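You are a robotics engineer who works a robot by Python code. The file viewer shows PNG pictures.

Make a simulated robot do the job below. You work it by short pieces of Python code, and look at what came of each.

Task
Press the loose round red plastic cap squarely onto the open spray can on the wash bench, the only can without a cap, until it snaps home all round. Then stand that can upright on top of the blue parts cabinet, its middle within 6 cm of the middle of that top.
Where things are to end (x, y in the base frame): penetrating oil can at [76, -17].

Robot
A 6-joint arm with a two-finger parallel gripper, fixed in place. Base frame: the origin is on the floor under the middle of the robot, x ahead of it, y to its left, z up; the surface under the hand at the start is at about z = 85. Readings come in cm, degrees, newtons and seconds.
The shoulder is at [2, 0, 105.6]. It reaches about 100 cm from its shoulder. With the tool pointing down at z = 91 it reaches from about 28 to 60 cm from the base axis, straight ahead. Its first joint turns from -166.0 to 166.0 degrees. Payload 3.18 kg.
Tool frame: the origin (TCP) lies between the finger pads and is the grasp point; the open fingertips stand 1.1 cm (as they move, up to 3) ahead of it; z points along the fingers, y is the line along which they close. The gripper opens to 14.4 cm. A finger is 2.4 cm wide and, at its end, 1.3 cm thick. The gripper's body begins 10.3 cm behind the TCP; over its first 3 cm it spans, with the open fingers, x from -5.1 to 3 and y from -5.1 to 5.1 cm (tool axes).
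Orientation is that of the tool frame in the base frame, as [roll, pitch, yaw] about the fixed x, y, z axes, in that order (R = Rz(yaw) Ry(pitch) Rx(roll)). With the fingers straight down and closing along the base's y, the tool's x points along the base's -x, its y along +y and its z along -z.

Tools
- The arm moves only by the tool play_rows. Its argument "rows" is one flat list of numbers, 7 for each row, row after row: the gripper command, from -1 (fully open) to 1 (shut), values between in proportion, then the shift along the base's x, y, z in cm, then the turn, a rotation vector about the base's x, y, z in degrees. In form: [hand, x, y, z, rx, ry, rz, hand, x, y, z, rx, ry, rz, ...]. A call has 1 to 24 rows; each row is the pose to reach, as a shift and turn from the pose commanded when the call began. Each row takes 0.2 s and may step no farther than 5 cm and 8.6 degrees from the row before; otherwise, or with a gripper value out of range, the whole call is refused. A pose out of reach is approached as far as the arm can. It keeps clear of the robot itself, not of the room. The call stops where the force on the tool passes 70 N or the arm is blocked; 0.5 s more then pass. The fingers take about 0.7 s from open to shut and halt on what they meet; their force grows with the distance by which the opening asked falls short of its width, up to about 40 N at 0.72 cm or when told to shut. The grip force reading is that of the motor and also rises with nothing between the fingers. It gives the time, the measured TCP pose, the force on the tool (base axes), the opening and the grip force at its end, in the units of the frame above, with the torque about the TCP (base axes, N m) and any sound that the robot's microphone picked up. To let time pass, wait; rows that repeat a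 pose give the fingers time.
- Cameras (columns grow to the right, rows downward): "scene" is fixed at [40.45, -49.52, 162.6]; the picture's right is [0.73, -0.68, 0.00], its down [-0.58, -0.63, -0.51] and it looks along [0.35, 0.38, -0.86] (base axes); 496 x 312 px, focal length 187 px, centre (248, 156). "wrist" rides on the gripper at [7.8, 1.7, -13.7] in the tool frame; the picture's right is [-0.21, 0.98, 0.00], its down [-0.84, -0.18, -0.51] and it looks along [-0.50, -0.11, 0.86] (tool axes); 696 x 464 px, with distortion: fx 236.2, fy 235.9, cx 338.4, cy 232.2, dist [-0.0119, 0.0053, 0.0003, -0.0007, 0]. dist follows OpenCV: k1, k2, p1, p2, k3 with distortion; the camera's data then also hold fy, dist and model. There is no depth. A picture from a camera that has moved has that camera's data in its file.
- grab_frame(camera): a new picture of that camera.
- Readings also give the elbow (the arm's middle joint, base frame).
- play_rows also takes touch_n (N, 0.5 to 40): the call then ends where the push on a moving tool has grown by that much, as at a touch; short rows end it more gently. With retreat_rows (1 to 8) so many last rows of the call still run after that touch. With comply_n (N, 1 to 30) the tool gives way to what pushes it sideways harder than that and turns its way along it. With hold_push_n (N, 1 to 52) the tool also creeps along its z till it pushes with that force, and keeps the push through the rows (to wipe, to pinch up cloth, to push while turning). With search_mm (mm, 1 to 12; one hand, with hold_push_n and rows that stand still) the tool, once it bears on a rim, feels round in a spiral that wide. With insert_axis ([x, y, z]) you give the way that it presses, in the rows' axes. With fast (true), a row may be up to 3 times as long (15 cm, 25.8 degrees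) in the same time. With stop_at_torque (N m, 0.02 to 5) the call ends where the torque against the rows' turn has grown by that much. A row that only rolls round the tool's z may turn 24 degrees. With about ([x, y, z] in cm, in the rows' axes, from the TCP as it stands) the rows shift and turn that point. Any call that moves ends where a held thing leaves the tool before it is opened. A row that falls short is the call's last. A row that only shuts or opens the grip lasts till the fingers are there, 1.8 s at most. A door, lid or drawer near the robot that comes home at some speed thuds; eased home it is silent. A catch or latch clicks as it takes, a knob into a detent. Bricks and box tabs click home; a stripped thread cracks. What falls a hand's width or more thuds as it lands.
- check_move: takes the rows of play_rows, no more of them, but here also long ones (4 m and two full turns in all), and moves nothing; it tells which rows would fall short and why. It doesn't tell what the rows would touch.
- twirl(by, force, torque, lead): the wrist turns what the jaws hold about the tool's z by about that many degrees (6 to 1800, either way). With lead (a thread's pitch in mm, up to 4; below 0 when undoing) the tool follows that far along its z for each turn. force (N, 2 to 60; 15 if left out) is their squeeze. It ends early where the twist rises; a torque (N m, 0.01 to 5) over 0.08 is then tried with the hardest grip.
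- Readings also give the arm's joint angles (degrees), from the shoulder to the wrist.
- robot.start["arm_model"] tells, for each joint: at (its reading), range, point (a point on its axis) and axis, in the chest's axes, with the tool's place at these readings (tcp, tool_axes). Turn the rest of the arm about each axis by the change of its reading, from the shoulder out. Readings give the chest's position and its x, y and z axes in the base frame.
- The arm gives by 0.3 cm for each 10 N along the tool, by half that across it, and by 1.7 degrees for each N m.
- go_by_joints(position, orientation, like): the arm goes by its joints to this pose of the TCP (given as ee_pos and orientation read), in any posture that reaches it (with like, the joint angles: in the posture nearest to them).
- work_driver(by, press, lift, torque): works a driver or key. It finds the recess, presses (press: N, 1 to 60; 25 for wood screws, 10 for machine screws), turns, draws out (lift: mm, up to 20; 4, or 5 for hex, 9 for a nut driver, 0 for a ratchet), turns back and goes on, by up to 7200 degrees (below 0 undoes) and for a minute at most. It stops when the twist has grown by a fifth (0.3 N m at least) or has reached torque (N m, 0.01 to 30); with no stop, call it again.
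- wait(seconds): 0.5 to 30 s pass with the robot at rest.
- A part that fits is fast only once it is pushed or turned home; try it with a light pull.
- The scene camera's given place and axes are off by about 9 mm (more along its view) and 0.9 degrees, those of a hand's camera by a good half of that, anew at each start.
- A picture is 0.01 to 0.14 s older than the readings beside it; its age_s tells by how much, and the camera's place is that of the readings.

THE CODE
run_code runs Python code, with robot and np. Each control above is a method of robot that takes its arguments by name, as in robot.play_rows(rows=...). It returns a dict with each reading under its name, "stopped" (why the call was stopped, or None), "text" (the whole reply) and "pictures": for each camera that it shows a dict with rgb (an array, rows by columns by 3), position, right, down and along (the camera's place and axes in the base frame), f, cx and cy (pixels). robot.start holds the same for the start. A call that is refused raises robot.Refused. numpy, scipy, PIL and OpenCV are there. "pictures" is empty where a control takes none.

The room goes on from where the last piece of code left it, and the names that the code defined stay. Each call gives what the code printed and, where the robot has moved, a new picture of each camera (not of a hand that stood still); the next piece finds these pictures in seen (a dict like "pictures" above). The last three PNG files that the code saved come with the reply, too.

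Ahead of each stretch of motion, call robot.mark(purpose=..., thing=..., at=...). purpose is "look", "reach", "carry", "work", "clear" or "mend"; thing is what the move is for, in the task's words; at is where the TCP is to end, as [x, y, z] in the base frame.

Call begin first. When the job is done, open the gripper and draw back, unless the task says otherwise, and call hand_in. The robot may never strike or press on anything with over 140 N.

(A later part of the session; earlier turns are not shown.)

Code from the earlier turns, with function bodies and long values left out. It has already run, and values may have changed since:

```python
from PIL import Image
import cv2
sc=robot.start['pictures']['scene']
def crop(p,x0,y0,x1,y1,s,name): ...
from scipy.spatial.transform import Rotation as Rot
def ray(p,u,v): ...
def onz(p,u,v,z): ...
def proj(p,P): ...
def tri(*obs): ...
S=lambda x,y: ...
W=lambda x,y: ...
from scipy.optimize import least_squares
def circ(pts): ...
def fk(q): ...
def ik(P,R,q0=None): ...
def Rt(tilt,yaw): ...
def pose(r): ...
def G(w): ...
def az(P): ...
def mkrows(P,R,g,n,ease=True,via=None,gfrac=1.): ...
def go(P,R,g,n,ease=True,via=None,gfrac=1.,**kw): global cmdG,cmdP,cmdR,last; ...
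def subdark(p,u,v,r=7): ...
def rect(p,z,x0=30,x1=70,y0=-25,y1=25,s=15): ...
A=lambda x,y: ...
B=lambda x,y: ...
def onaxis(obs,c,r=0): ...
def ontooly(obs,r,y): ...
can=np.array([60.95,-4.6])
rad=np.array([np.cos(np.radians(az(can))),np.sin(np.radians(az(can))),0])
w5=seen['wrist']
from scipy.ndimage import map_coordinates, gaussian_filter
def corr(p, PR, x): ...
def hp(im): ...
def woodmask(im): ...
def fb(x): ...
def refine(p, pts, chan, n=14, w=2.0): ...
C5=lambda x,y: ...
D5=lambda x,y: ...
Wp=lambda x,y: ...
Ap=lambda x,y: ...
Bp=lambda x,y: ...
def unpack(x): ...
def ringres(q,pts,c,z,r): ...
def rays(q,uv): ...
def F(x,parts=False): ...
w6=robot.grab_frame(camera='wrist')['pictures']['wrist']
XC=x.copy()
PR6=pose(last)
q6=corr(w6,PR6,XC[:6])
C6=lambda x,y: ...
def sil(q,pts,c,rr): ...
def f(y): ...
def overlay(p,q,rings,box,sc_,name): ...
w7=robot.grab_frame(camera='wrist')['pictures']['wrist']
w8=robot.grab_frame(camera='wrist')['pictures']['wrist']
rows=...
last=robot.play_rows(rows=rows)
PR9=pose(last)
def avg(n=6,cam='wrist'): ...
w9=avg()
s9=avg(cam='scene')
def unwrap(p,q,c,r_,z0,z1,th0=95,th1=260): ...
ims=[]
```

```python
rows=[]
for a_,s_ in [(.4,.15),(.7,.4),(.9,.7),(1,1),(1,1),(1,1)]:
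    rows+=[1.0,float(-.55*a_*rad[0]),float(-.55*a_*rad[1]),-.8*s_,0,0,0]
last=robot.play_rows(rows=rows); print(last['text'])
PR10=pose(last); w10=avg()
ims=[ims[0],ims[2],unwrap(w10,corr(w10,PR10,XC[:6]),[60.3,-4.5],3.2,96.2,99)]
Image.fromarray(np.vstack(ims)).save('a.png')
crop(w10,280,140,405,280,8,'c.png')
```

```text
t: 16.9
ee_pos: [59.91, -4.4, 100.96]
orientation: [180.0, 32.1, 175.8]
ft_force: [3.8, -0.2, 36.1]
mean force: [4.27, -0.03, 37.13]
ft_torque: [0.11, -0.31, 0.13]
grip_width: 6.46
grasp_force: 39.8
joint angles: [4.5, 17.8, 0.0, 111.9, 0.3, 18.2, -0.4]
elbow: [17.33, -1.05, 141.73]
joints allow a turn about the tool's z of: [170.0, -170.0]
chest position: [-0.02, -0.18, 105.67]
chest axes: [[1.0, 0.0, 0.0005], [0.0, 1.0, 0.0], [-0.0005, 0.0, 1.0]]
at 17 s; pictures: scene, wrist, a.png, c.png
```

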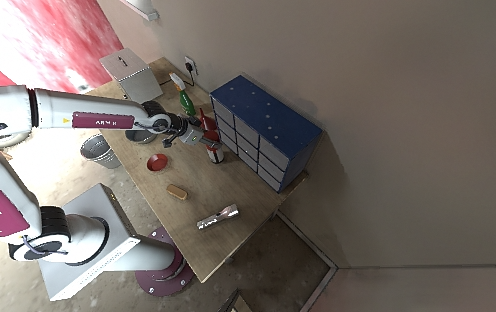

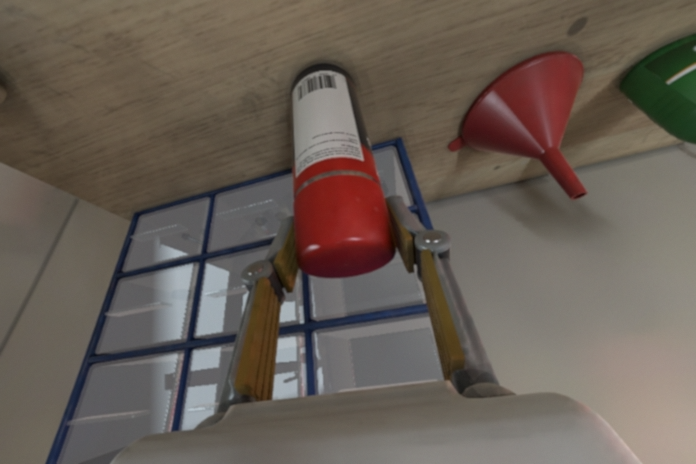

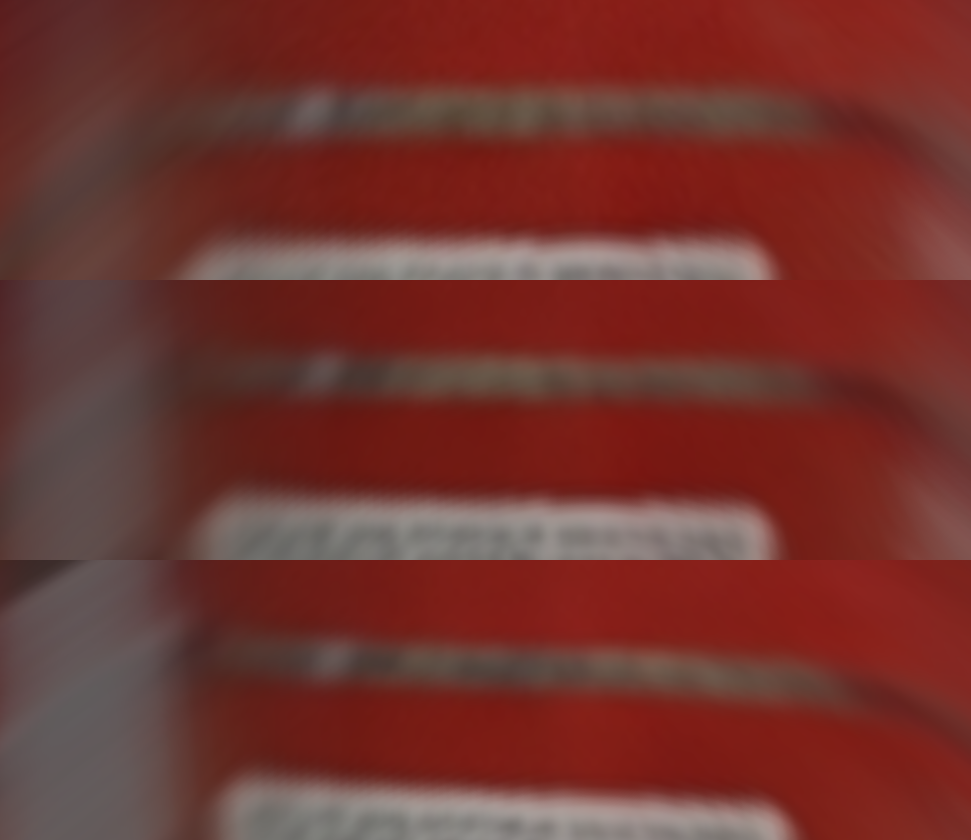

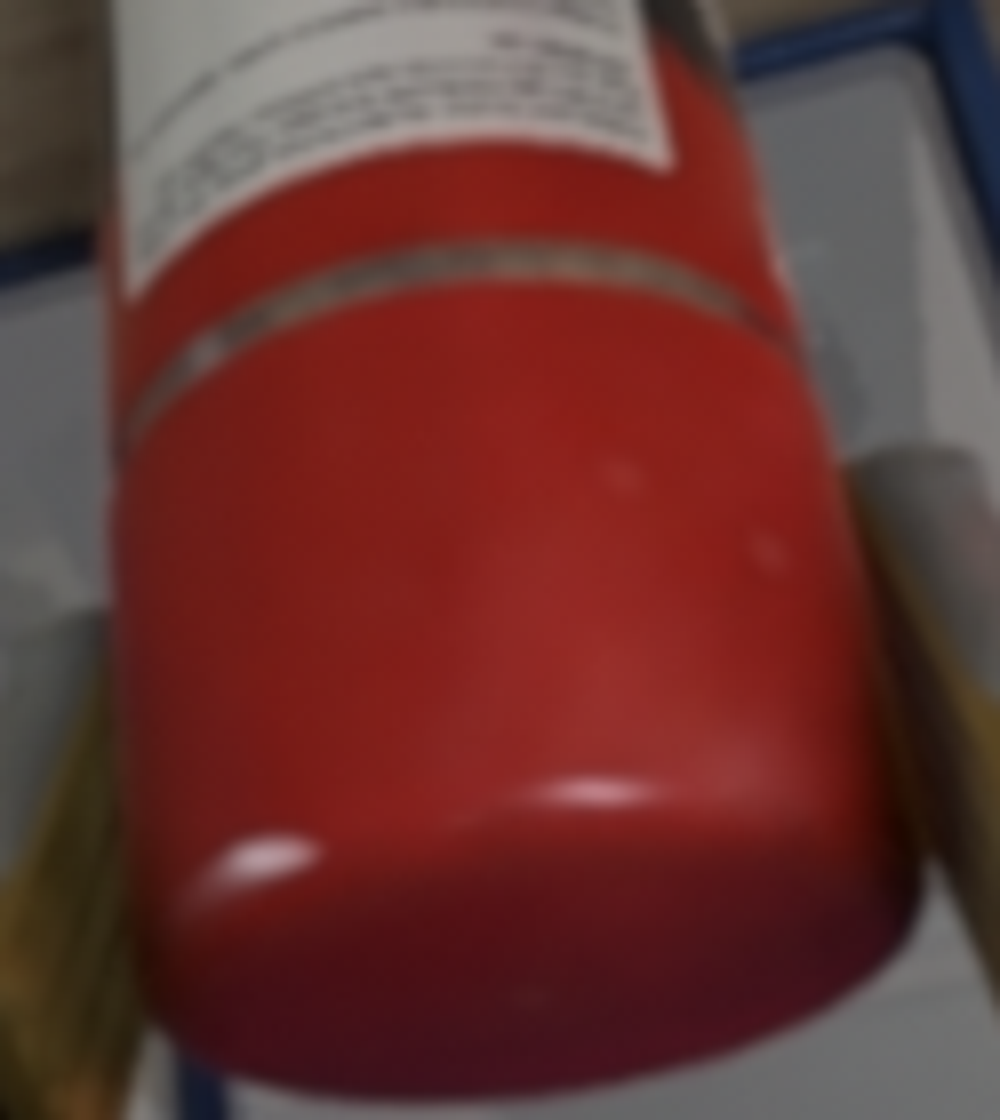

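```python
def edgefit(p,uv,nrm,chan,w=2.2):
    f=p['rgb'].astype(float)
    g={'red':f[...,0]-f[...,1],'g':f[...,1],'lum':f.mean(2)}[chan]
    ts=np.arange(-w,w+.01,.1); out=[]
    for c,nn in zip(uv,nrm):
        di=np.array([nn[1],-nn[0]])
        pr=np.mean([map_coordinates(g,[c[1]+ts*nn[1]+k*di[1],c[0]+ts*nn[0]+k*di[0]],order=3,prefilter=False) for k in (-1,0,1)],0)
        gr=np.gradient(pr); gr=gr*np.sign(pr[-1]-pr[0]); ww=np.clip(gr-.5*gr.max(),0,None)
        out.append(c+nn*(ww@ts)/ww.sum())
    return np.array(out)
def body(y): # origin xyz + tilt about x,y (deg)
    return np.array(y[:3]),Rot.from_rotvec(np.radians([y[3],y[4],0])).as_matrix()
def ring(y,z,r_,th):
    o,R=body(y); return o+np.c_[r_*np.cos(th),r_*np.sin(th),np.full(len(th),z)]@R.T
def side(q,y,r_,zs,sgn):
    o,R=body(y); c=R.T@(q['position']-o); a=np.arctan2(c[1],c[0])+sgn*np.arccos(r_/np.hypot(c[0],c[1]))
    return o+np.c_[np.full(len(zs),r_*np.cos(a)),np.full(len(zs),r_*np.sin(a)),zs]@R.T
def curves(q,y,kind,sh):
    d=np.radians
    if kind=='can':
        rc=3.15
        return [(ring(y,0,rc,d(np.linspace(125,225,25))),'red',1.6),(ring(y,sh[0],rc,d(np.linspace(135,220,20))),'g',2.2),(ring(y,sh[1],rc,d(np.linspace(135,220,20))),'g',2.2),
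                (side(q,y,rc,np.linspace(-2,-.4,6),1),'red',2.2),(side(q,y,rc,np.linspace(-2,-.4,6),-1),'red',2.2)]
    rc=3.27
    return [(ring(y,0,rc,d(np.linspace(125,225,25))),'red',1.6),(ring(y,sh[0],sh[1],d(np.linspace(-50,42,25))),'red',2.5),
            (side(q,y,rc,np.linspace(.3,1.2,5),1),'red',2.2),(side(q,y,rc,np.linspace(.3,1.0,5),-1),'red',2.2)]
def nrm(uv):
    t=np.gradient(uv,axis=0); t/=np.linalg.norm(t,axis=1)[:,None]; return np.c_[-t[:,1],t[:,0]]
def fitpose(p,q,y0,kind,sh,free=None,it=4):
    y=np.array(y0,float); sh=np.array(sh,float)
    for _ in range(it):
        obs=[]
        for P,ch,w in curves(q,y,kind,sh):
            uv=proj(q,P); n=nrm(uv); obs.append((edgefit(p,uv,n,ch,w),n))
        def f(z):
            yy,ss=(z,sh) if free is None else (np.r_[z[:3],0,0],z[3:])
            r=np.concatenate([((proj(q,c[0])-o)*n).sum(1) for c,(o,n) in zip(curves(q,yy,kind,ss),obs)])
            return r
        s_=least_squares(f,y if free is None else np.r_[y[:3],sh],loss='soft_l1',f_scale=.3)
        if free is None: y=s_.x
        else: y=np.r_[s_.x[:3],0,0]; sh=s_.x[3:]
    return y,sh,np.sqrt(np.mean(s_.fun**2))
yc,shc,e=fitpose(w6,q6,[60.23,-4.51,97.73,0,0],'can',[-1.07,-11.2],free=1); print(yc.round(2),shc.round(2),e)
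yk,shk,e=fitpose(w6,q6,[60.5,-4.57,99.18,0,0],'cap',[4.65,3.0],free=1); print(yk.round(2),shk.round(2),e)
mk=lambda P,o:(np.array(P),Rot.from_euler('xyz',o,degrees=True).as_matrix())
frames=[('w6',w6,PR6),('touch',w7,mk([59.96,-4.47,101.64],[-179.8,30,175.4])),('snap',w8,mk([60.11,-4.58,101.56],[-179.8,30,175.4])),('35N',w9,PR9),('37N',w10,PR10)]
tk=PR6[1].T@(yk[:3]-PR6[0]); y1=yc
for nm,p,pr in frames:
    q=corr(p,pr,XC[:6])
    k0=pr[0]+pr[1]@tk
    if nm=='37N': k0=k0+np.array([0,0,.55])
    y1,_,e1=fitpose(p,q,y1,'can',shc,it=6); y2,_,e2=fitpose(p,q,np.r_[k0,0,0],'cap',shk,it=6)
    o,R=body(y1)
    print(nm,'can',y1.round(2),round(e1,2),'cap',y2.round(2),round(e2,2),'rel',(R.T@(y2[:3]-o)).round(2),(y2[3:]-y1[3:]).round(1))
```

```text
[59.94 -4.44 98.08  0.    0.  ] [ -1.03 -10.88] 0.25037827590288547
[60.43 -4.54 99.24  0.    0.  ] [4.48 2.98] 0.14387174516285584
w6 can [ 5.992e+01 -4.430e+00  9.810e+01 -2.000e-02 -4.000e-02] 0.25 cap [60.44 -4.54 99.23  0.25 -0.14] 0.14 rel [ 0.52 -0.11  1.13] [ 0.3 -0.1]
touch can [ 5.994e+01 -4.440e+00  9.799e+01  1.100e-01  1.000e-02] 0.16 cap [ 6.029e+01 -4.480e+00  9.820e+01 -1.000e-02  1.000e-02] 0.14 rel [ 0.35 -0.05  0.21] [-0.1  0. ]
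snap can [ 6.006e+01 -4.480e+00  9.788e+01  5.000e-02  4.300e-01] 0.19 cap [60.42 -4.53 98.03 -0.16  0.49] 0.15 rel [ 0.37 -0.05  0.15] [-0.2  0.1]
35N can [ 6.016e+01 -4.430e+00  9.791e+01  5.000e-02  3.200e-01] 0.16 cap [ 6.056e+01 -4.490e+00  9.804e+01 -1.600e-01  7.000e-02] 0.15 rel [ 0.4  -0.06  0.14] [-0.2 -0.2]
37N can [ 6.008e+01 -4.330e+00  9.789e+01 -6.000e-02  9.000e-02] 0.15 cap [60.45 -4.37 98.09  0.19 -0.41] 0.12 rel [ 0.37 -0.04  0.2 ] [ 0.2 -0.5]
at 17 s; pictures: none, as the robot has not moved
```

```python
robot.mark(purpose='work',thing='red plastic cap, light pull to check it',at=[59.95,-4.42,101.7])
ax=Rot.from_euler('z',az(can),degrees=True).apply([0,-1,0])
rows=[]
for s_,dz in [(.3,.6),(.65,1.3),(.95,1.95),(1,2.4),(1,2.7),(1,2.7),(1,2.7),(1,2.7)]:
    rows+=[1.0,float(.52*s_*rad[0]),float(.52*s_*rad[1]),dz,*[float(a) for a in ax*2.0*s_]]
last=robot.play_rows(rows=rows); print(last['text'])
PR11=pose(last); w11=avg(); q=corr(w11,PR11,XC[:6])
dz=PR11[0]-PR10[0]
y1,_,e1=fitpose(w11,q,np.r_[np.array([60.08,-4.33,97.89])+dz,0,0],'can',shc,it=6); y2,_,e2=fitpose(w11,q,np.r_[np.array([60.45,-4.37,98.09])+dz,0,0],'cap',shk,it=6)
o,R=body(y1); print('can',y1.round(2),round(e1,2),'cap',y2.round(2),round(e2,2),'rel',(R.T@(y2[:3]-o)).round(2),(y2[3:]-y1[3:]).round(1))
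crop(w11,275,50,405,280,5,'c.png')
```

```text
t: 18.6
ee_pos: [59.94, -4.41, 101.48]
orientation: [-179.9, 32.0, 175.6]
ft_force: [-0.3, 0.6, -3.9]
mean force: [-0.17, 0.35, -3.04]
ft_torque: [-0.02, -0.01, 0.01]
grip_width: 6.46
grasp_force: 39.9
joint angles: [4.4, 17.5, 0.0, 111.1, 0.1, 19.5, -0.2]
elbow: [17.25, -1.16, 142.13]
joints allow a turn about the tool's z of: [170.0, -170.0]
chest position: [-0.04, 0.01, 105.66]
chest axes: [[1.0, 0.0, 0.0], [0.0, 1.0, 0.0], [0.0, 0.0, 1.0]]
can [ 6.022e+01 -4.460e+00  9.851e+01 -1.000e-02  7.000e-02] 0.17 cap [60.58 -4.5  98.71  0.22 -0.38] 0.12 rel [ 0.37 -0.04  0.2 ] [ 0.2 -0.5]
at 19 s; pictures: scene, wrist, c.png
```

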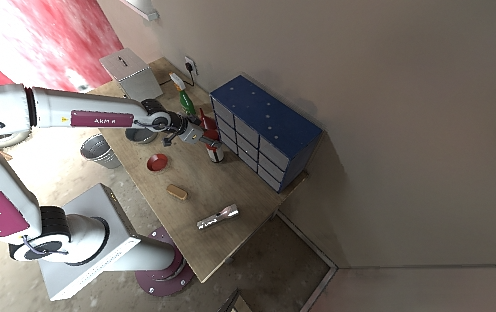

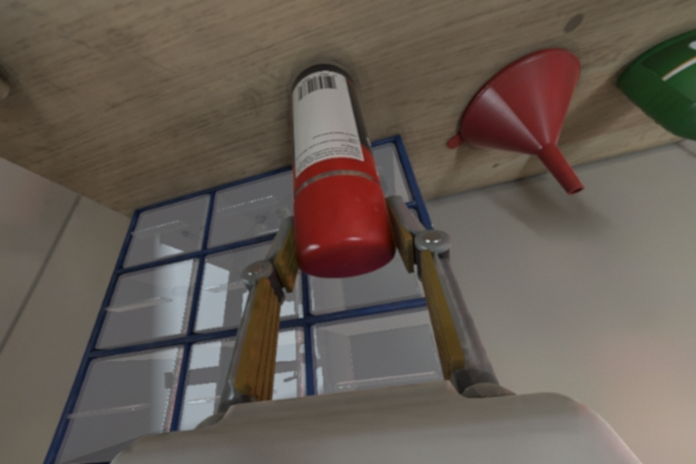

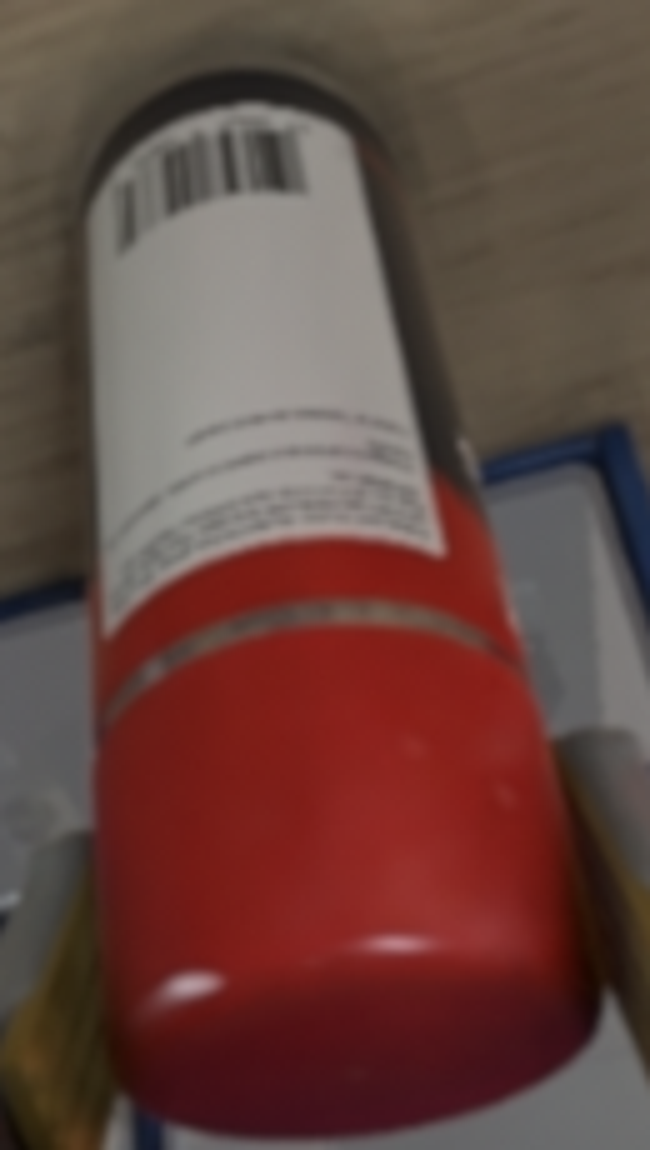

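```python
Q=unpack(XC)
crop(w5,45,385,105,430,12,'a.png'); crop(w6,25,425,85,464,12,'b.png')
bl=tri((Q[0],*Wp(455,626)),(Q[1],*Bp(690,291)),(Q[4],*C5(817,574))); print('bottom left',bl)
br=[onz(Q[1],87,272,85),onz(Q[4],148,187,85),onz(Q[2],29,315,85)]; print('bottom right',np.round(br,1))
def onx(q,u,v,x_):
    o,d=ray(q,u,v); return (o+d*(x_-o[0])/d[0]).round(2)
for x_ in (68,68.5,69,69.5): print(x_,onx(Q[4],61,415,x_),onx(Q[4],443,373,x_),onx(Q[4],250,394,x_))
for z in (113,114,115):
    c=[onz(*S(*q),z) for q in [(401,168),(553,75),(962,352),(799,497)]]; print(z,np.round(c,1).tolist(),np.mean(c,0).round(1))
for t in (48,52,56,60):
    print(t,ik([60.3,-4.5,93],Rt(t,az(can))),ik([59,-4.5,124],Rt(t,az(can))),ik([76,-17,125],Rt(t,az([76,-17]))),ik([76,-17,122],Rt(t,az([76,-17]))))
```

```text
bottom left (array([68.13,  2.9 , 85.18]), [0.08, 0.07, 0.05])
bottom right [[ 68.2 -37.1  85. ]
 [ 68.2 -37.1  85. ]
 [ 68.2 -37.2  85. ]]
68 [ 68.   -36.66 114.98] [ 6.800e+01 -2.000e-02  1.152e+02] [ 68.   -15.7  115.11]
68.5 [ 68.5  -37.48 115.  ] [6.8500e+01 3.0000e-02 1.1523e+02] [ 68.5  -16.02 115.14]
69 [ 69.   -38.29 115.03] [6.9000e+01 8.0000e-02 1.1526e+02] [ 69.   -16.34 115.16]
69.5 [ 69.5  -39.11 115.05] [ 69.5    0.13 115.29] [ 69.5  -16.66 115.19]
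113 [[68.8, 2.8, 113.0], [84.8, 3.3, 113.0], [85.6, -37.3, 113.0], [69.0, -37.2, 113.0]] [ 77.1 -17.1 113. ]
114 [[68.2, 1.8, 114.0], [83.9, 2.2, 114.0], [84.7, -37.5, 114.0], [68.5, -37.5, 114.0]] [ 76.3 -17.7 114. ]
115 [[67.6, 0.7, 115.0], [83.0, 1.2, 115.0], [83.8, -37.8, 115.0], [67.9, -37.7, 115.0]] [ 75.6 -18.4 115. ]
48 (array([  4.5,  25.8,  -0. , 128.3,  -0. , -22.1,   0. ]), 0.0) (array([  4.6,  -0.2,  -0. , 102.1,   0.3,  30.1,  -0.4]), 0.0) (array([13. , 29.4, -0. , 59. ,  0.1, 43.6, -0.1]), 0.0) (array([13. , 28.9,  0. , 64.9,  0.1, 38.2, -0.1]), 0.0)
52 (array([  4.5,  26.8,  -0. , 130.8,  -0. , -29.6,   0. ]), 0.0) (array([  4.6,  -1.6,  -0. , 106.1,   0.4,  23.5,  -0.4]), 0.0) (array([13. , 26.9,  0. , 65.5,  0.1, 35.5, -0.1]), 0.0) (array([13. , 26.8, -0. , 70.8,  0.1, 30.4, -0.1]), 0.0)
56 (array([  4.5,  28.2,  -0. , 133. ,  -0. , -37.2,   0. ]), 0.0) (array([  4.7,  -2.9,   0. , 110. ,   0.5,  16.9,  -0.6]), 0.0) (array([13. , 24.9, -0. , 71.3,  0.1, 27.8, -0.1]), 0.0) (array([13. , 25.1, -0. , 76.1,  0.1, 22.8, -0.2]), 0.0)
60 (array([  4.5,  30. ,   0. , 134.9,  -0. , -44.9,   0. ]), 0.0) (array([  4.7,  -3.8,  -0. , 113.7,   1. ,  10.1,  -1. ]), 0.0) (array([13. , 23.4,  0. , 76.4,  0.2, 20.2, -0.2]), 0.0) (array([13. , 23.8,  0. , 80.8,  0.2, 15.4, -0.2]), 0.0)
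at 19 s; pictures: a.png, b.png
```

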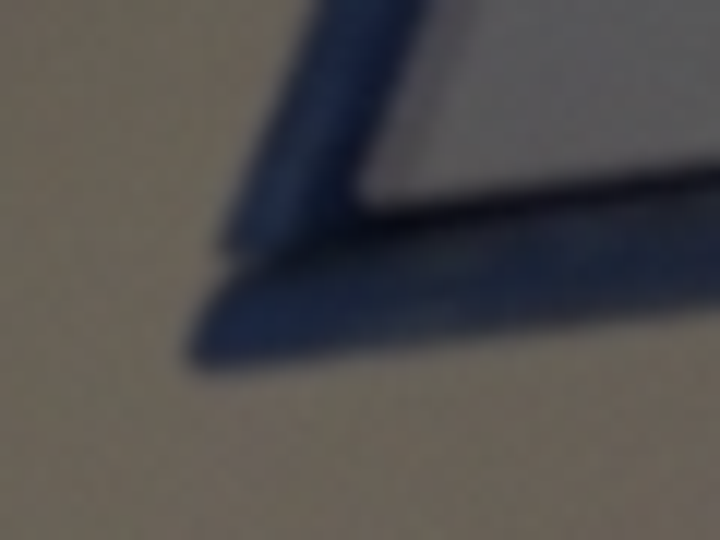

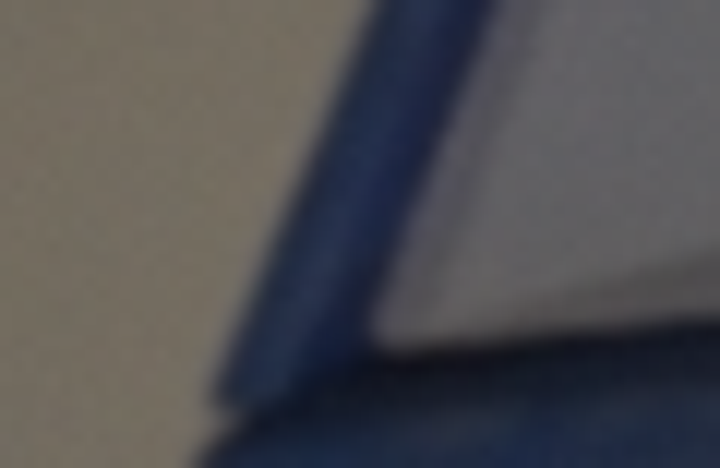

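```python
cmdP=np.array([59.94,-4.41,101.63]); cmdR=PR11[1]; cmdG=1.0
robot.mark(purpose='clear',thing='red plastic cap',at=[59.94,-4.41,100.9])
rows=[1,0,0,-.4,0,0,0, 1,0,0,-.72,0,0,0, 1,0,0,-.72,0,0,0, G(9.5),0,0,-.72,0,0,0]
last=robot.play_rows(rows=[float(a) for a in rows]); print(last['text'])
cmdP=cmdP+[0,0,-.72]; cmdG=G(9.5)
assert last['grip_width']>8.5 and not last['stopped']
can=np.array([60.4,-4.45]); Rb=Rt(50,az(can))
gb=np.array([*can,94.0])+Rb[:,2]*0.3
robot.mark(purpose='reach',thing='spray can',at=[float(a) for a in gb])
r=go(gb,Rb,G(9.5),7)
```

```text
t: 19.9
ee_pos: [59.95, -4.48, 100.79]
orientation: [180.0, 32.0, 175.6]
ft_force: [-0.5, 0.6, 0.2]
mean force: [-0.13, -0.09, -0.06]
ft_torque: [-0.01, -0.01, -0.04]
grip_width: 9.53
grasp_force: 0.0
joint angles: [4.5, 18.0, 0.0, 111.6, 0.3, 18.5, -0.5]
elbow: [17.58, -1.27, 142.03]
joints allow a turn about the tool's z of: [170.0, -170.0]
chest position: [-0.04, 0.01, 105.66]
chest axes: [[1.0, 0.0, 0.0], [0.0, 1.0, 0.0], [0.0, 0.0, 1.0]]
t: 21.8
ee_pos: [60.41, -4.52, 93.55]
orientation: [179.8, 49.9, 175.6]
ft_force: [0.8, -0.6, -0.4]
ft_torque: [0.0, 0.0, -0.01]
grip_width: 9.53
grasp_force: 0.1
joint angles: [4.4, 25.5, 0.0, 128.9, -0.4, -24.3, 0.3]
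elbow: [22.22, -1.5, 139.73]
joints allow a turn about the tool's z of: [170.0, -170.0]
chest position: [-0.04, 0.01, 105.66]
chest axes: [[1.0, 0.0, 0.0], [0.0, 1.0, 0.0], [0.0, 0.0, 1.0]]
at 22 s; pictures: scene, wrist
```

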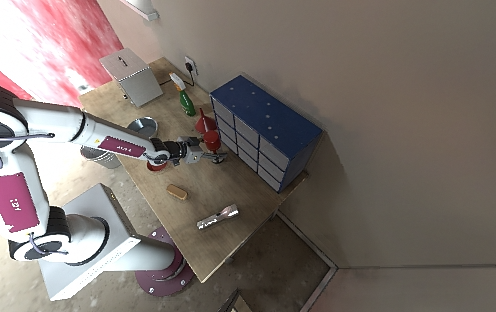

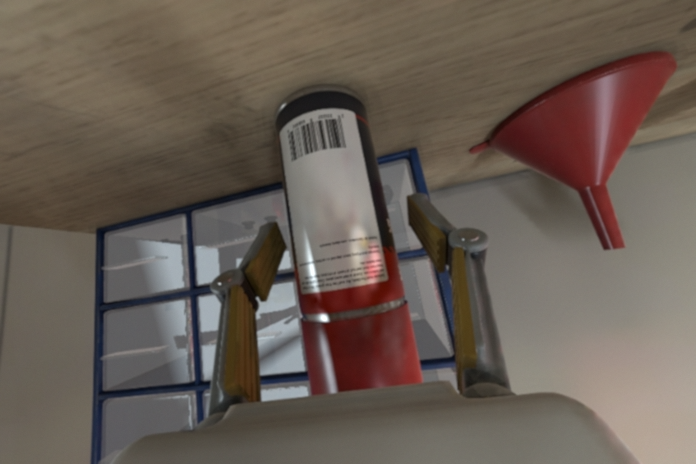

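```python
PR12=pose(last); w12=avg(); q12=corr(w12,PR12,XC[:6])
crop(w12,285,260,435,360,8,'a.png'); crop(w12,260,70,385,150,8,'b.png')
overlay(w12,q12,[([60.4,-4.45,85],3.2,(0,255,0)),([60.4,-4.45,97.7],3.2,(0,255,0))],(260,70,440,350),4,'c.png')
```

```text
at 22 s; pictures: a.png, b.png, c.png
```

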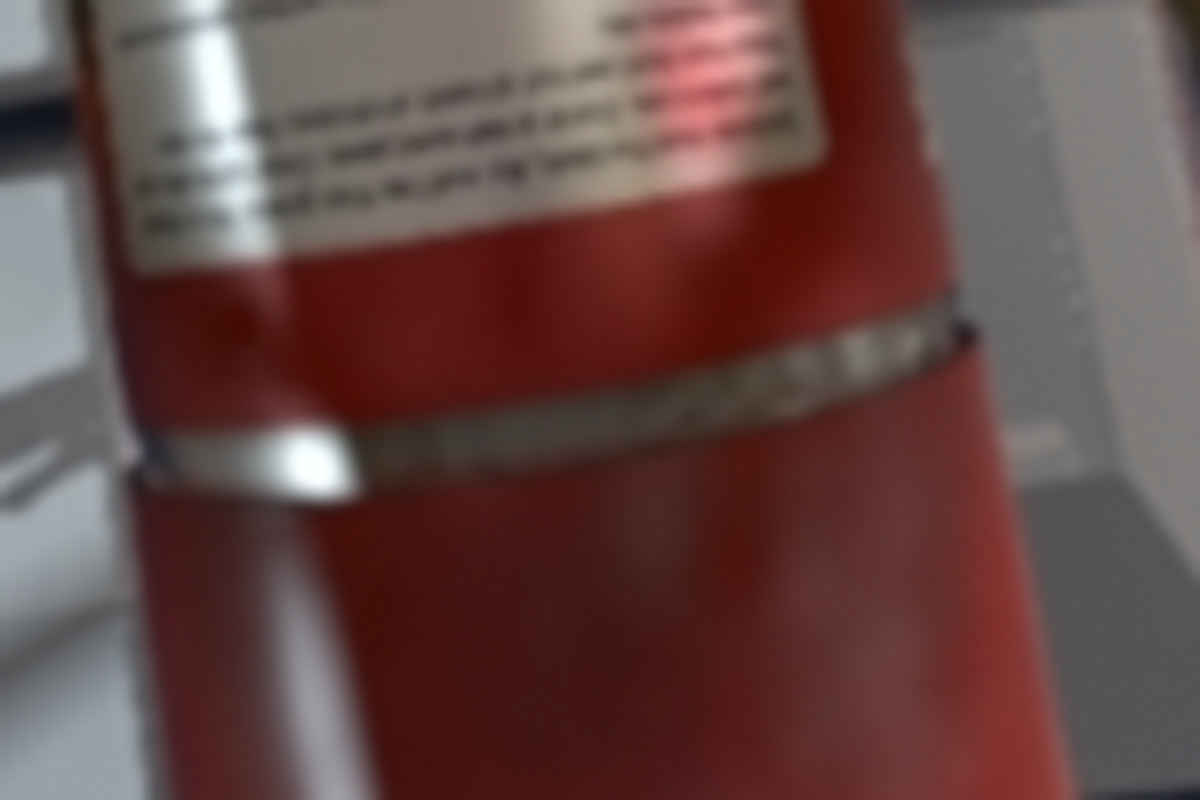

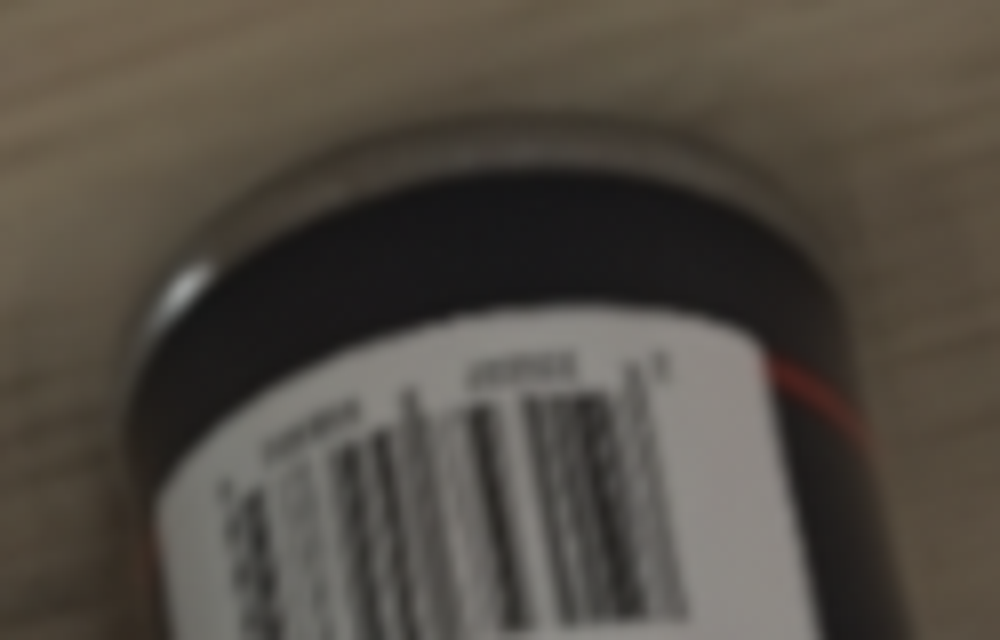

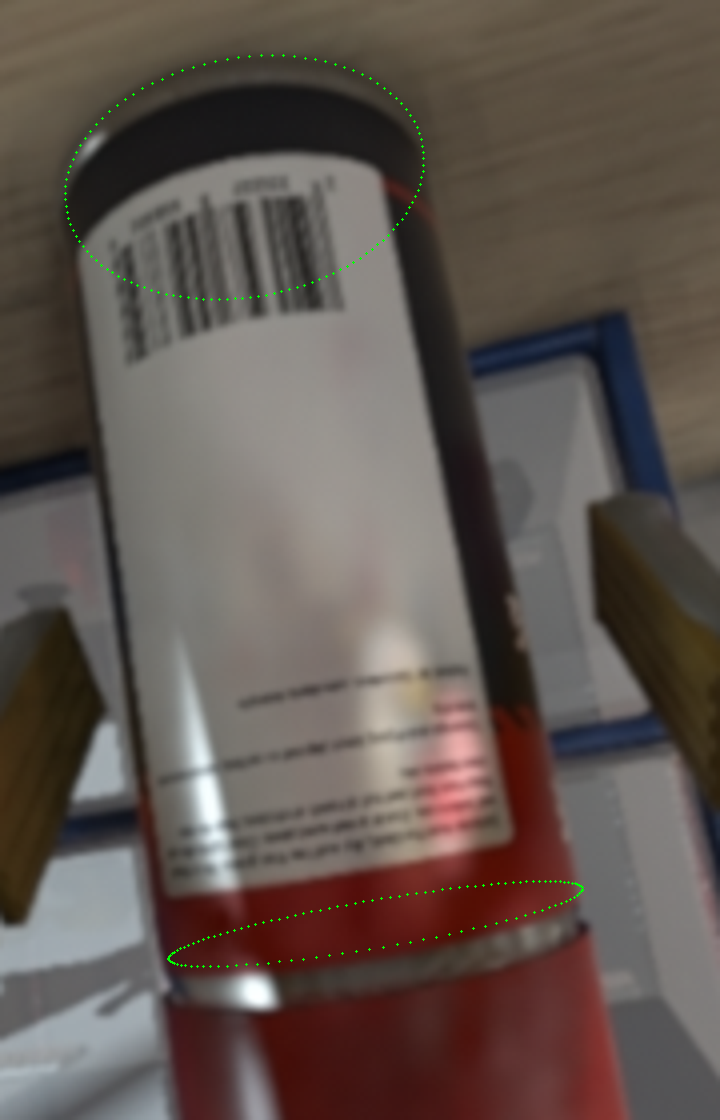

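```python
r=go(cmdP,cmdR,1.0,1)
PG=pose(last)
tgtxy=np.array([76.1,-17.1]); Rp=Rt(50,az(tgtxy))
off=PG[1].T@(np.array([60.5,-4.45,85.0])-PG[0]); print('base in tool',off)
place=np.array([*tgtxy,115.05])-Rp@off; print(place)
from scipy.interpolate import CubicSpline, PchipInterpolator
p0=PG[0]
wp=np.array([p0,p0+[-.8,0,10],p0+[-1.0,-.3,22],[60.6,-5.8,place[2]+1.5],[65,-9.3,place[2]+4.6],[71.5,-14,place[2]+4.4],[place[0],place[1],place[2]+1.6]])
u=np.r_[0,np.cumsum(np.linalg.norm(np.diff(wp,axis=0),axis=1))]; sp=PchipInterpolator(u/u[-1],wp)
N=22; rows=[]; pts=[]
for i in range(1,N+1):
    s_=i/N; s_=.25*s_+.75*(3*s_*s_-2*s_**3); p=sp(s_); pts.append(p)
    yaw=az(p)-az(p0) if i<N else az(tgtxy)-az(can)
    rows+=[1.0,*(p-p0),0,0,yaw]
rows=[float(a) for a in rows]
print(np.round([[p[0]+3.4,p[1],p[2]-(p0[2]-85)] for p in pts],1)); print(np.linalg.norm(np.diff(pts,axis=0),axis=1).max())
print(robot.check_move(rows=rows)['text'])
```

```text
t: 22.9
ee_pos: [60.42, -4.54, 93.55]
orientation: [179.5, 49.9, 175.6]
ft_force: [0.4, -1.0, 0.2]
mean force: [0.17, -0.62, 0.28]
ft_torque: [0.05, 0.05, 0.04]
grip_width: 6.44
grasp_force: 39.1
joint angles: [4.5, 25.5, 0.0, 128.9, -0.6, -24.3, 0.6]
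elbow: [22.22, -1.5, 139.73]
joints allow a turn about the tool's z of: [170.0, -170.0]
chest position: [-0.04, 0.01, 105.66]
chest axes: [[1.0, 0.0, 0.0], [0.0, 1.0, 0.0], [0.0, 0.0, 1.0]]
base in tool [6.49314745 0.047323   5.56361364]
[ 76.00335863 -17.12626488 123.60026143]
[[ 63.7  -4.5  85.8]
 [ 63.6  -4.5  87.1]
 [ 63.4  -4.5  88.8]
 [ 63.3  -4.5  90.8]
 [ 63.1  -4.5  93.1]
 [ 63.   -4.5  95.7]
 [ 62.9  -4.6  98.5]
 [ 62.9  -4.6 101.5]
 [ 62.8  -4.7 104.6]
 [ 62.8  -4.9 107.9]
 [ 63.1  -5.1 111.4]
 [ 63.5  -5.4 114.8]
 [ 64.3  -6.1 117.2]
 [ 66.5  -7.8 119. ]
 [ 68.9  -9.7 119.6]
 [ 71.2 -11.3 119.6]
 [ 73.3 -12.9 119.5]
 [ 75.2 -14.2 119.4]
 [ 76.7 -15.3 118.8]
 [ 77.9 -16.1 118. ]
 [ 78.8 -16.7 117.2]
 [ 79.4 -17.1 116.7]]
3.570331790346186
every row is in reach
at 23 s; pictures: scene, wrist
```

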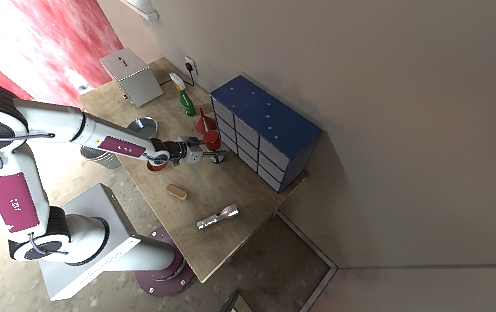

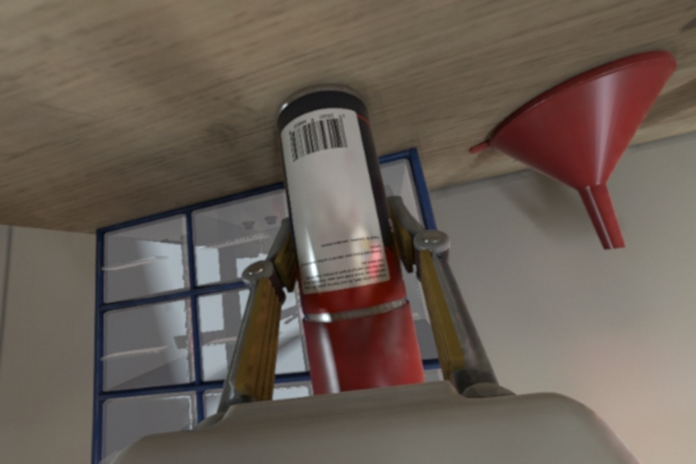

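```python
robot.mark(purpose='carry',thing='spray can',at=[float(a) for a in place])
last=robot.play_rows(rows=rows); print(last['text'])
```

```text
t: 28.2
ee_pos: [76.21, -17.08, 125.38]
orientation: [180.0, 49.6, 167.2]
ft_force: [-2.4, 0.9, 0.6]
ft_torque: [0.21, 0.31, -0.07]
grip_width: 6.44
grasp_force: 38.6
joint angles: [13.2, 28.9, 0.0, 59.9, 0.4, 41.6, -0.5]
elbow: [23.54, -4.94, 137.95]
joints allow a turn about the tool's z of: [170.0, -170.0]
chest position: [-0.05, 0.01, 105.66]
chest axes: [[1.0, 0.0, 0.0001], [0.0, 1.0, 0.0], [-0.0001, 0.0, 1.0]]
at 28 s; pictures: scene, wrist
```

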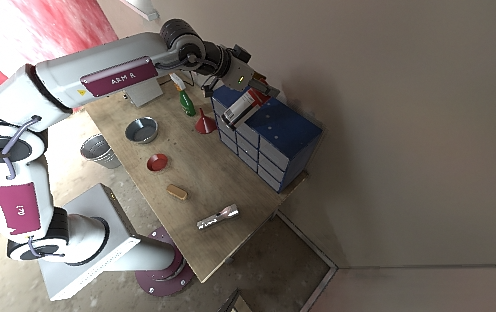

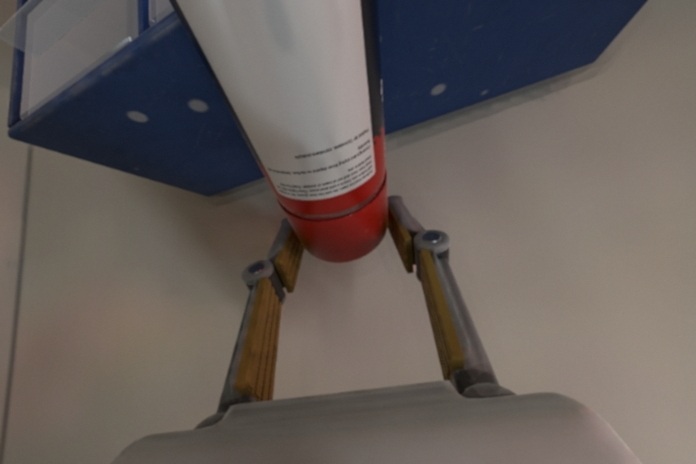

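```python
PR13=pose(last); w13=avg(); s13=avg(cam='scene'); q13=corr(w13,PR13,XC[:6])
crop(s13,195,60,335,200,7,'a.png')
Image.fromarray(np.clip(w13['rgb'].astype(float)*1.5,0,255).astype(np.uint8)).crop((0,0,520,300)).resize((1560,900),Image.BICUBIC).save('b.png')
crop(sc,195,60,335,200,7,'c.png')
```

```text
at 28 s; pictures: a.png, b.png, c.png
```

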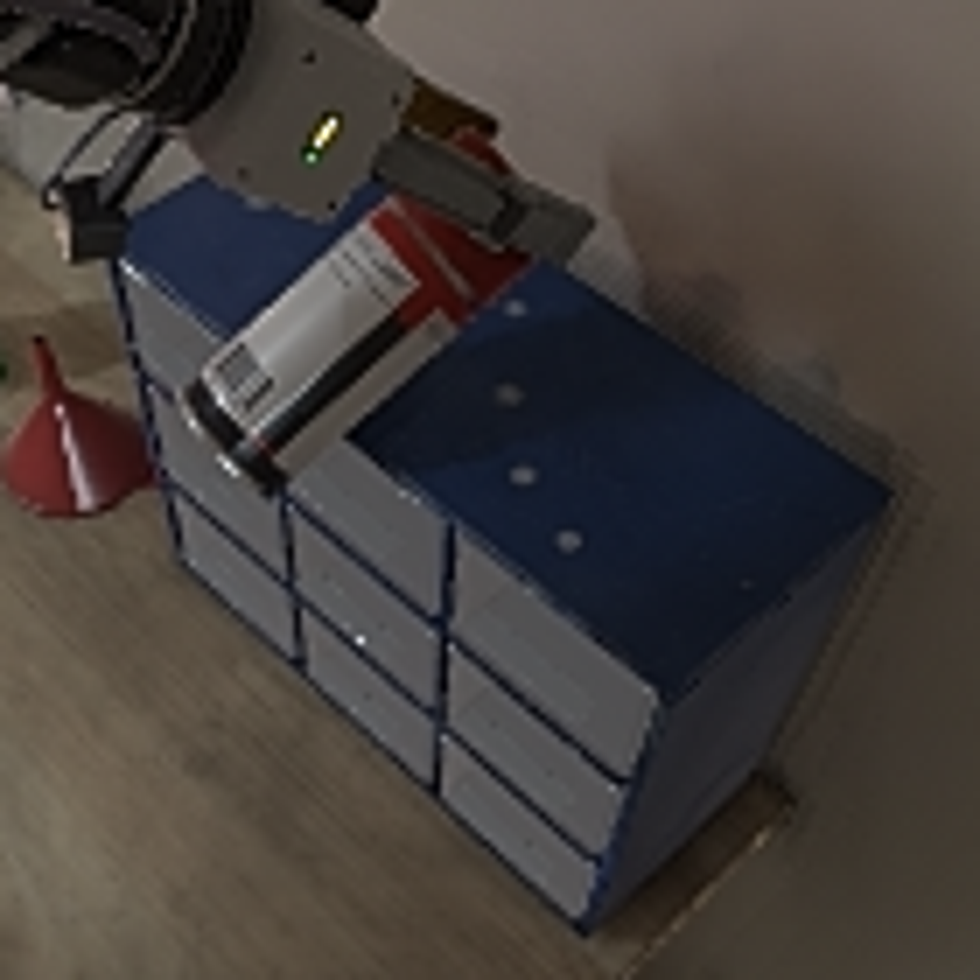

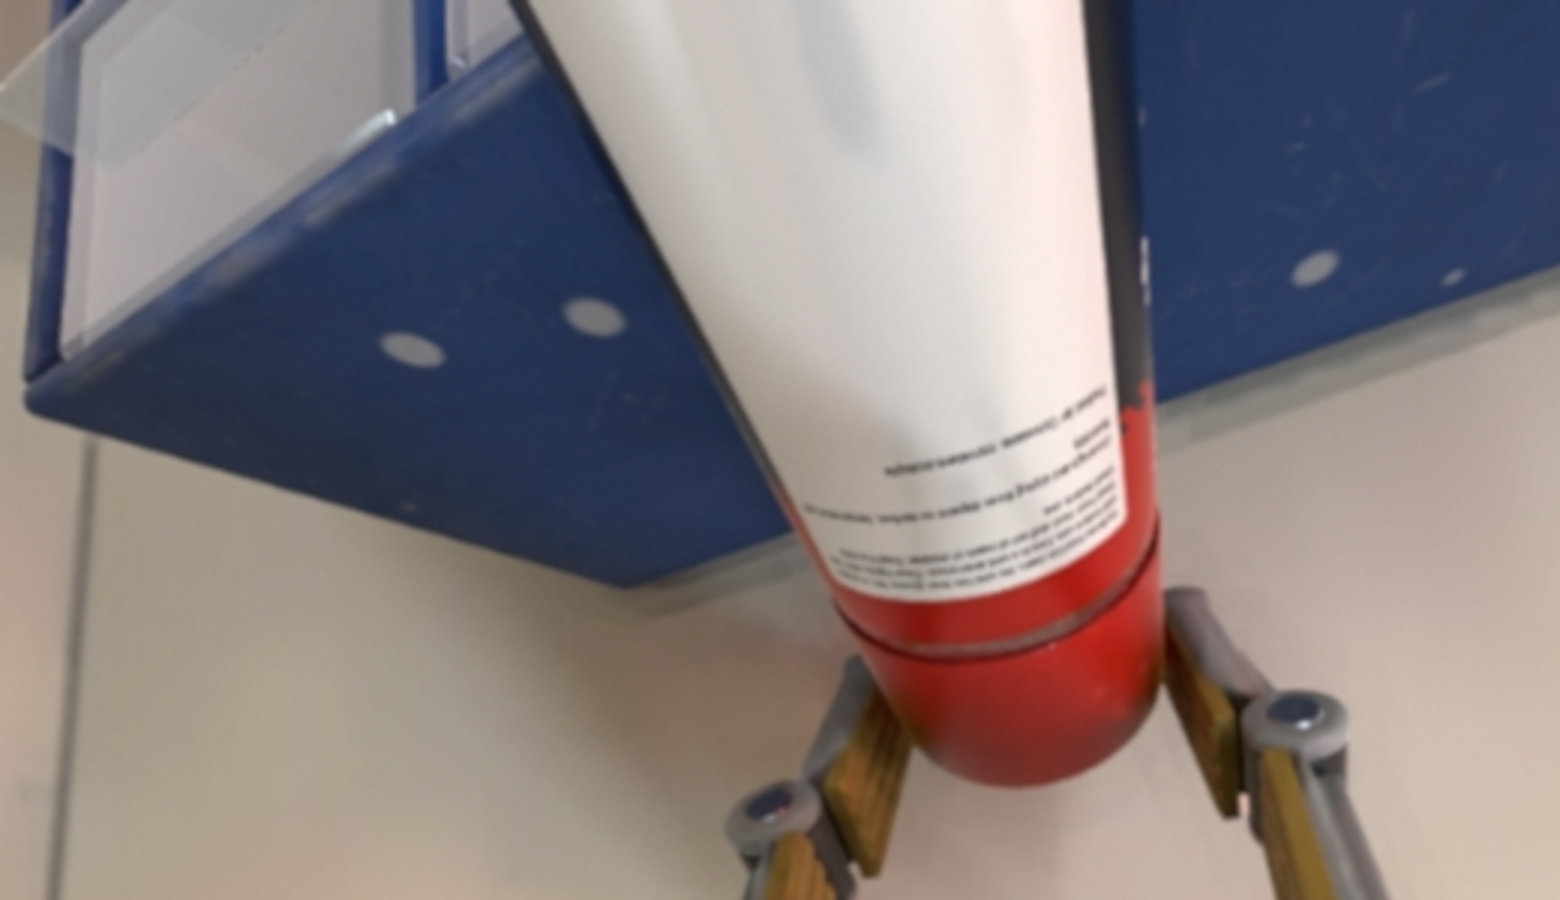

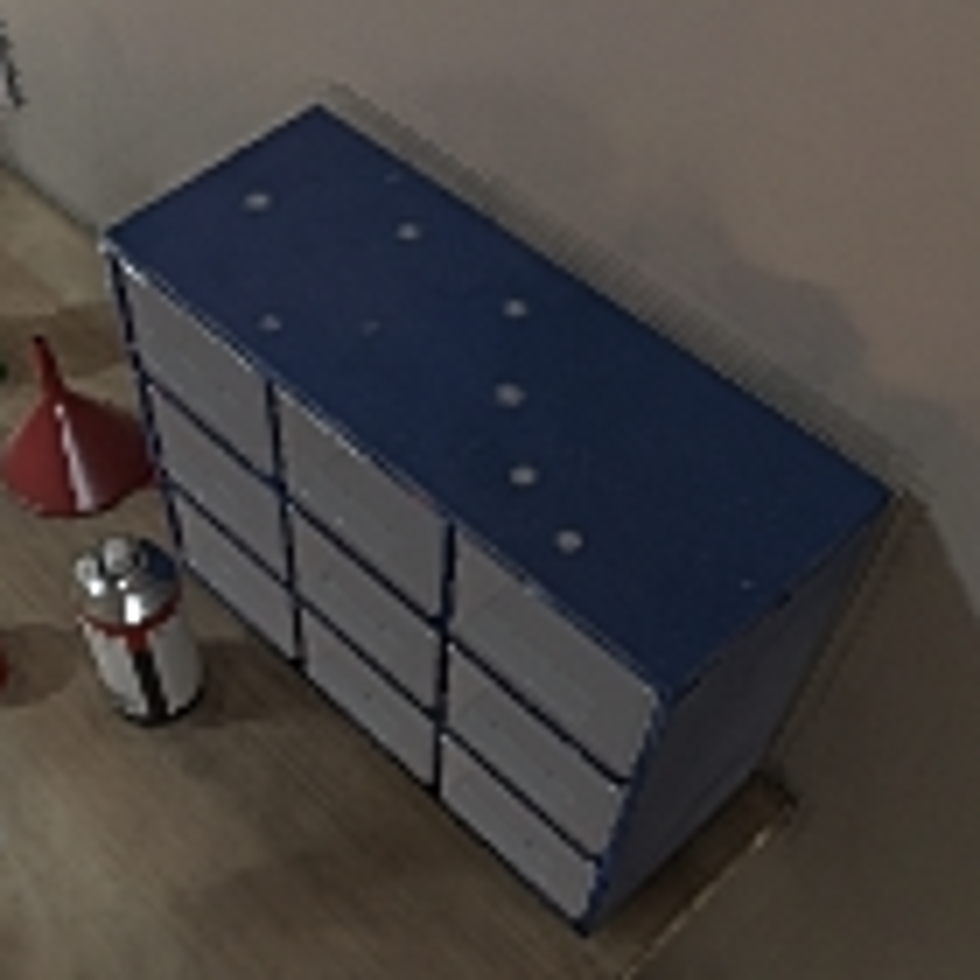

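```python
Z=lambda x,y:(x/3-.5,y/3-.5)
SS=lambda x,y:(195+x/7-.5,60+y/7-.5)
e_lt=refine(w13,[Z(*q) for q in [(845,587),(890,600),(950,600),(1020,585),(1080,557),(1118,528)]],'g',n=16)
e_sh=refine(w13,[Z(*q) for q in [(870,625),(915,645),(970,646),(1040,625),(1100,590),(1135,555)]],'red',n=16,w=1.3)
e_rim=refine(w13,[Z(*q) for q in [(865,637),(915,660),(970,662),(1040,645),(1100,608),(1140,567)]],'red',n=16,w=1.3)
sl=np.array([Z(*q) for q in [(510,0),(600,160),(700,340),(775,485),(830,595)]]); sr_=np.array([Z(*q) for q in [(1135,0),(1145,200),(1152,380),(1157,500)]])
def canpose(y): return np.array(y[:3]),Rot.from_rotvec(np.radians([y[3],y[4],0])).as_matrix()
def ringres3(q,pts,o,R,z,r_):
    th=np.linspace(0,2*np.pi,721); L=np.c_[np.cos(th),np.sin(th),0*th]@R.T
    uv=proj(q,o+R[:,2]*z+r_*L); idx=np.where((L@(q['position']-o))[:-1]>0)[0]; out=[]
    for p_ in pts:
        k=idx[np.argmin(((uv[idx]-p_)**2).sum(1))]; d=uv[k+1]-uv[k]; d/=np.linalg.norm(d)
        out.append(d[0]*(p_-uv[k])[1]-d[1]*(p_-uv[k])[0])
    return out
def sil3(q,pts,o,R,r_):
    d=rays(q,pts); n=np.cross(d,R[:,2]); n/=np.linalg.norm(n,axis=1)[:,None]
    return np.abs(n@(o-q['position']))-r_
def f(y):
    o,R=canpose(y)
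    return np.r_[ringres3(q13,e_lt,o,R,-1.06,3.2),ringres3(q13,e_sh,o,R,0,3.2),ringres3(q13,e_rim,o,R,.4,3.28),sil3(q13,np.vstack([sl,sr_]),o,R,3.2)*20]
s_=least_squares(f,[74,-17,123,10,45],loss='soft_l1'); o13,R13=canpose(s_.x); a13=R13[:,2]
print(s_.x.round(2),np.sqrt(np.mean(s_.fun**2)),'axis',a13.round(3),'tilt',np.degrees(np.arccos(a13[2])))
P,R=PR13
for nm,z in (('base',-12.8),('shoulder',0),('cap rim',.4),('cap top',5.1)): print(nm,(o13+a13*z).round(2),'tool',(R.T@(o13+a13*z-P)).round(2))
print('axis in tool',(R.T@a13).round(3))
print('base in scene',proj(s13,o13-12.8*a13),SS(235,435),proj(s13,o13+.2*a13),SS(440,255))
print('cab top corners',[onz(q13,*Z(*q),115.05).round(1) for q in [(27,408),(627,589)]],onz(q13,592,63,115.05).round(1))
for z in (108,109,110,111,112): print(z,[onz(q13,*Z(*q),z).round(1) for q in [(0,95),(110,165),(100,0),(300,20)]])
crop(w5,55,170,330,420,4,'a.png'); crop(w12,85,180,300,440,4,'b.png')
```

```text
[ 73.63 -16.54 121.97  16.09  61.89] 0.6209146604024837 axis [ 0.869 -0.226  0.439] tilt 63.94969921724804
base [ 62.5  -13.65 116.35] tool [16.03  0.31 -4.9 ]
shoulder [ 73.63 -16.54 121.97] tool [ 4.3  -0.05  0.21]
cap rim [ 73.98 -16.63 122.15] tool [ 3.93 -0.06  0.36]
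cap top [ 78.07 -17.7  124.21] tool [-0.37 -0.19  2.24]
axis in tool [-0.916 -0.028  0.399]
base in scene [[222.89435725 119.47255304]] (228.07142857142856, 121.64285714285714) [[254.77060038  93.79110345]] (257.35714285714283, 95.92857142857143)
cab top corners [array([ 67.9, -36.5, 115. ]), array([ 83.6, -36.6, 115. ])] [ 84.1   3.1 115. ]
108 [array([ 67.1, -35.7, 108. ]), array([ 68.7, -36. , 108. ]), array([ 67.1, -31.5, 108. ]), array([ 68.9, -28.6, 108. ])]
109 [array([ 66.8, -34.5, 109. ]), array([ 68.3, -34.9, 109. ]), array([ 66.8, -30.5, 109. ]), array([ 68.5, -27.8, 109. ])]
110 [array([ 66.5, -33.3, 110. ]), array([ 68. , -33.7, 110. ]), array([ 66.5, -29.6, 110. ]), array([ 68.1, -27. , 110. ])]
111 [array([ 66.2, -32.2, 111. ]), array([ 67.6, -32.5, 111. ]), array([ 66.3, -28.6, 111. ]), array([ 67.8, -26.2, 111. ])]
112 [array([ 66., -31., 112.]), array([ 67.3, -31.3, 112. ]), array([ 66. , -27.7, 112. ]), array([ 67.4, -25.4, 112. ])]
at 28 s; pictures: a.png, b.png
```

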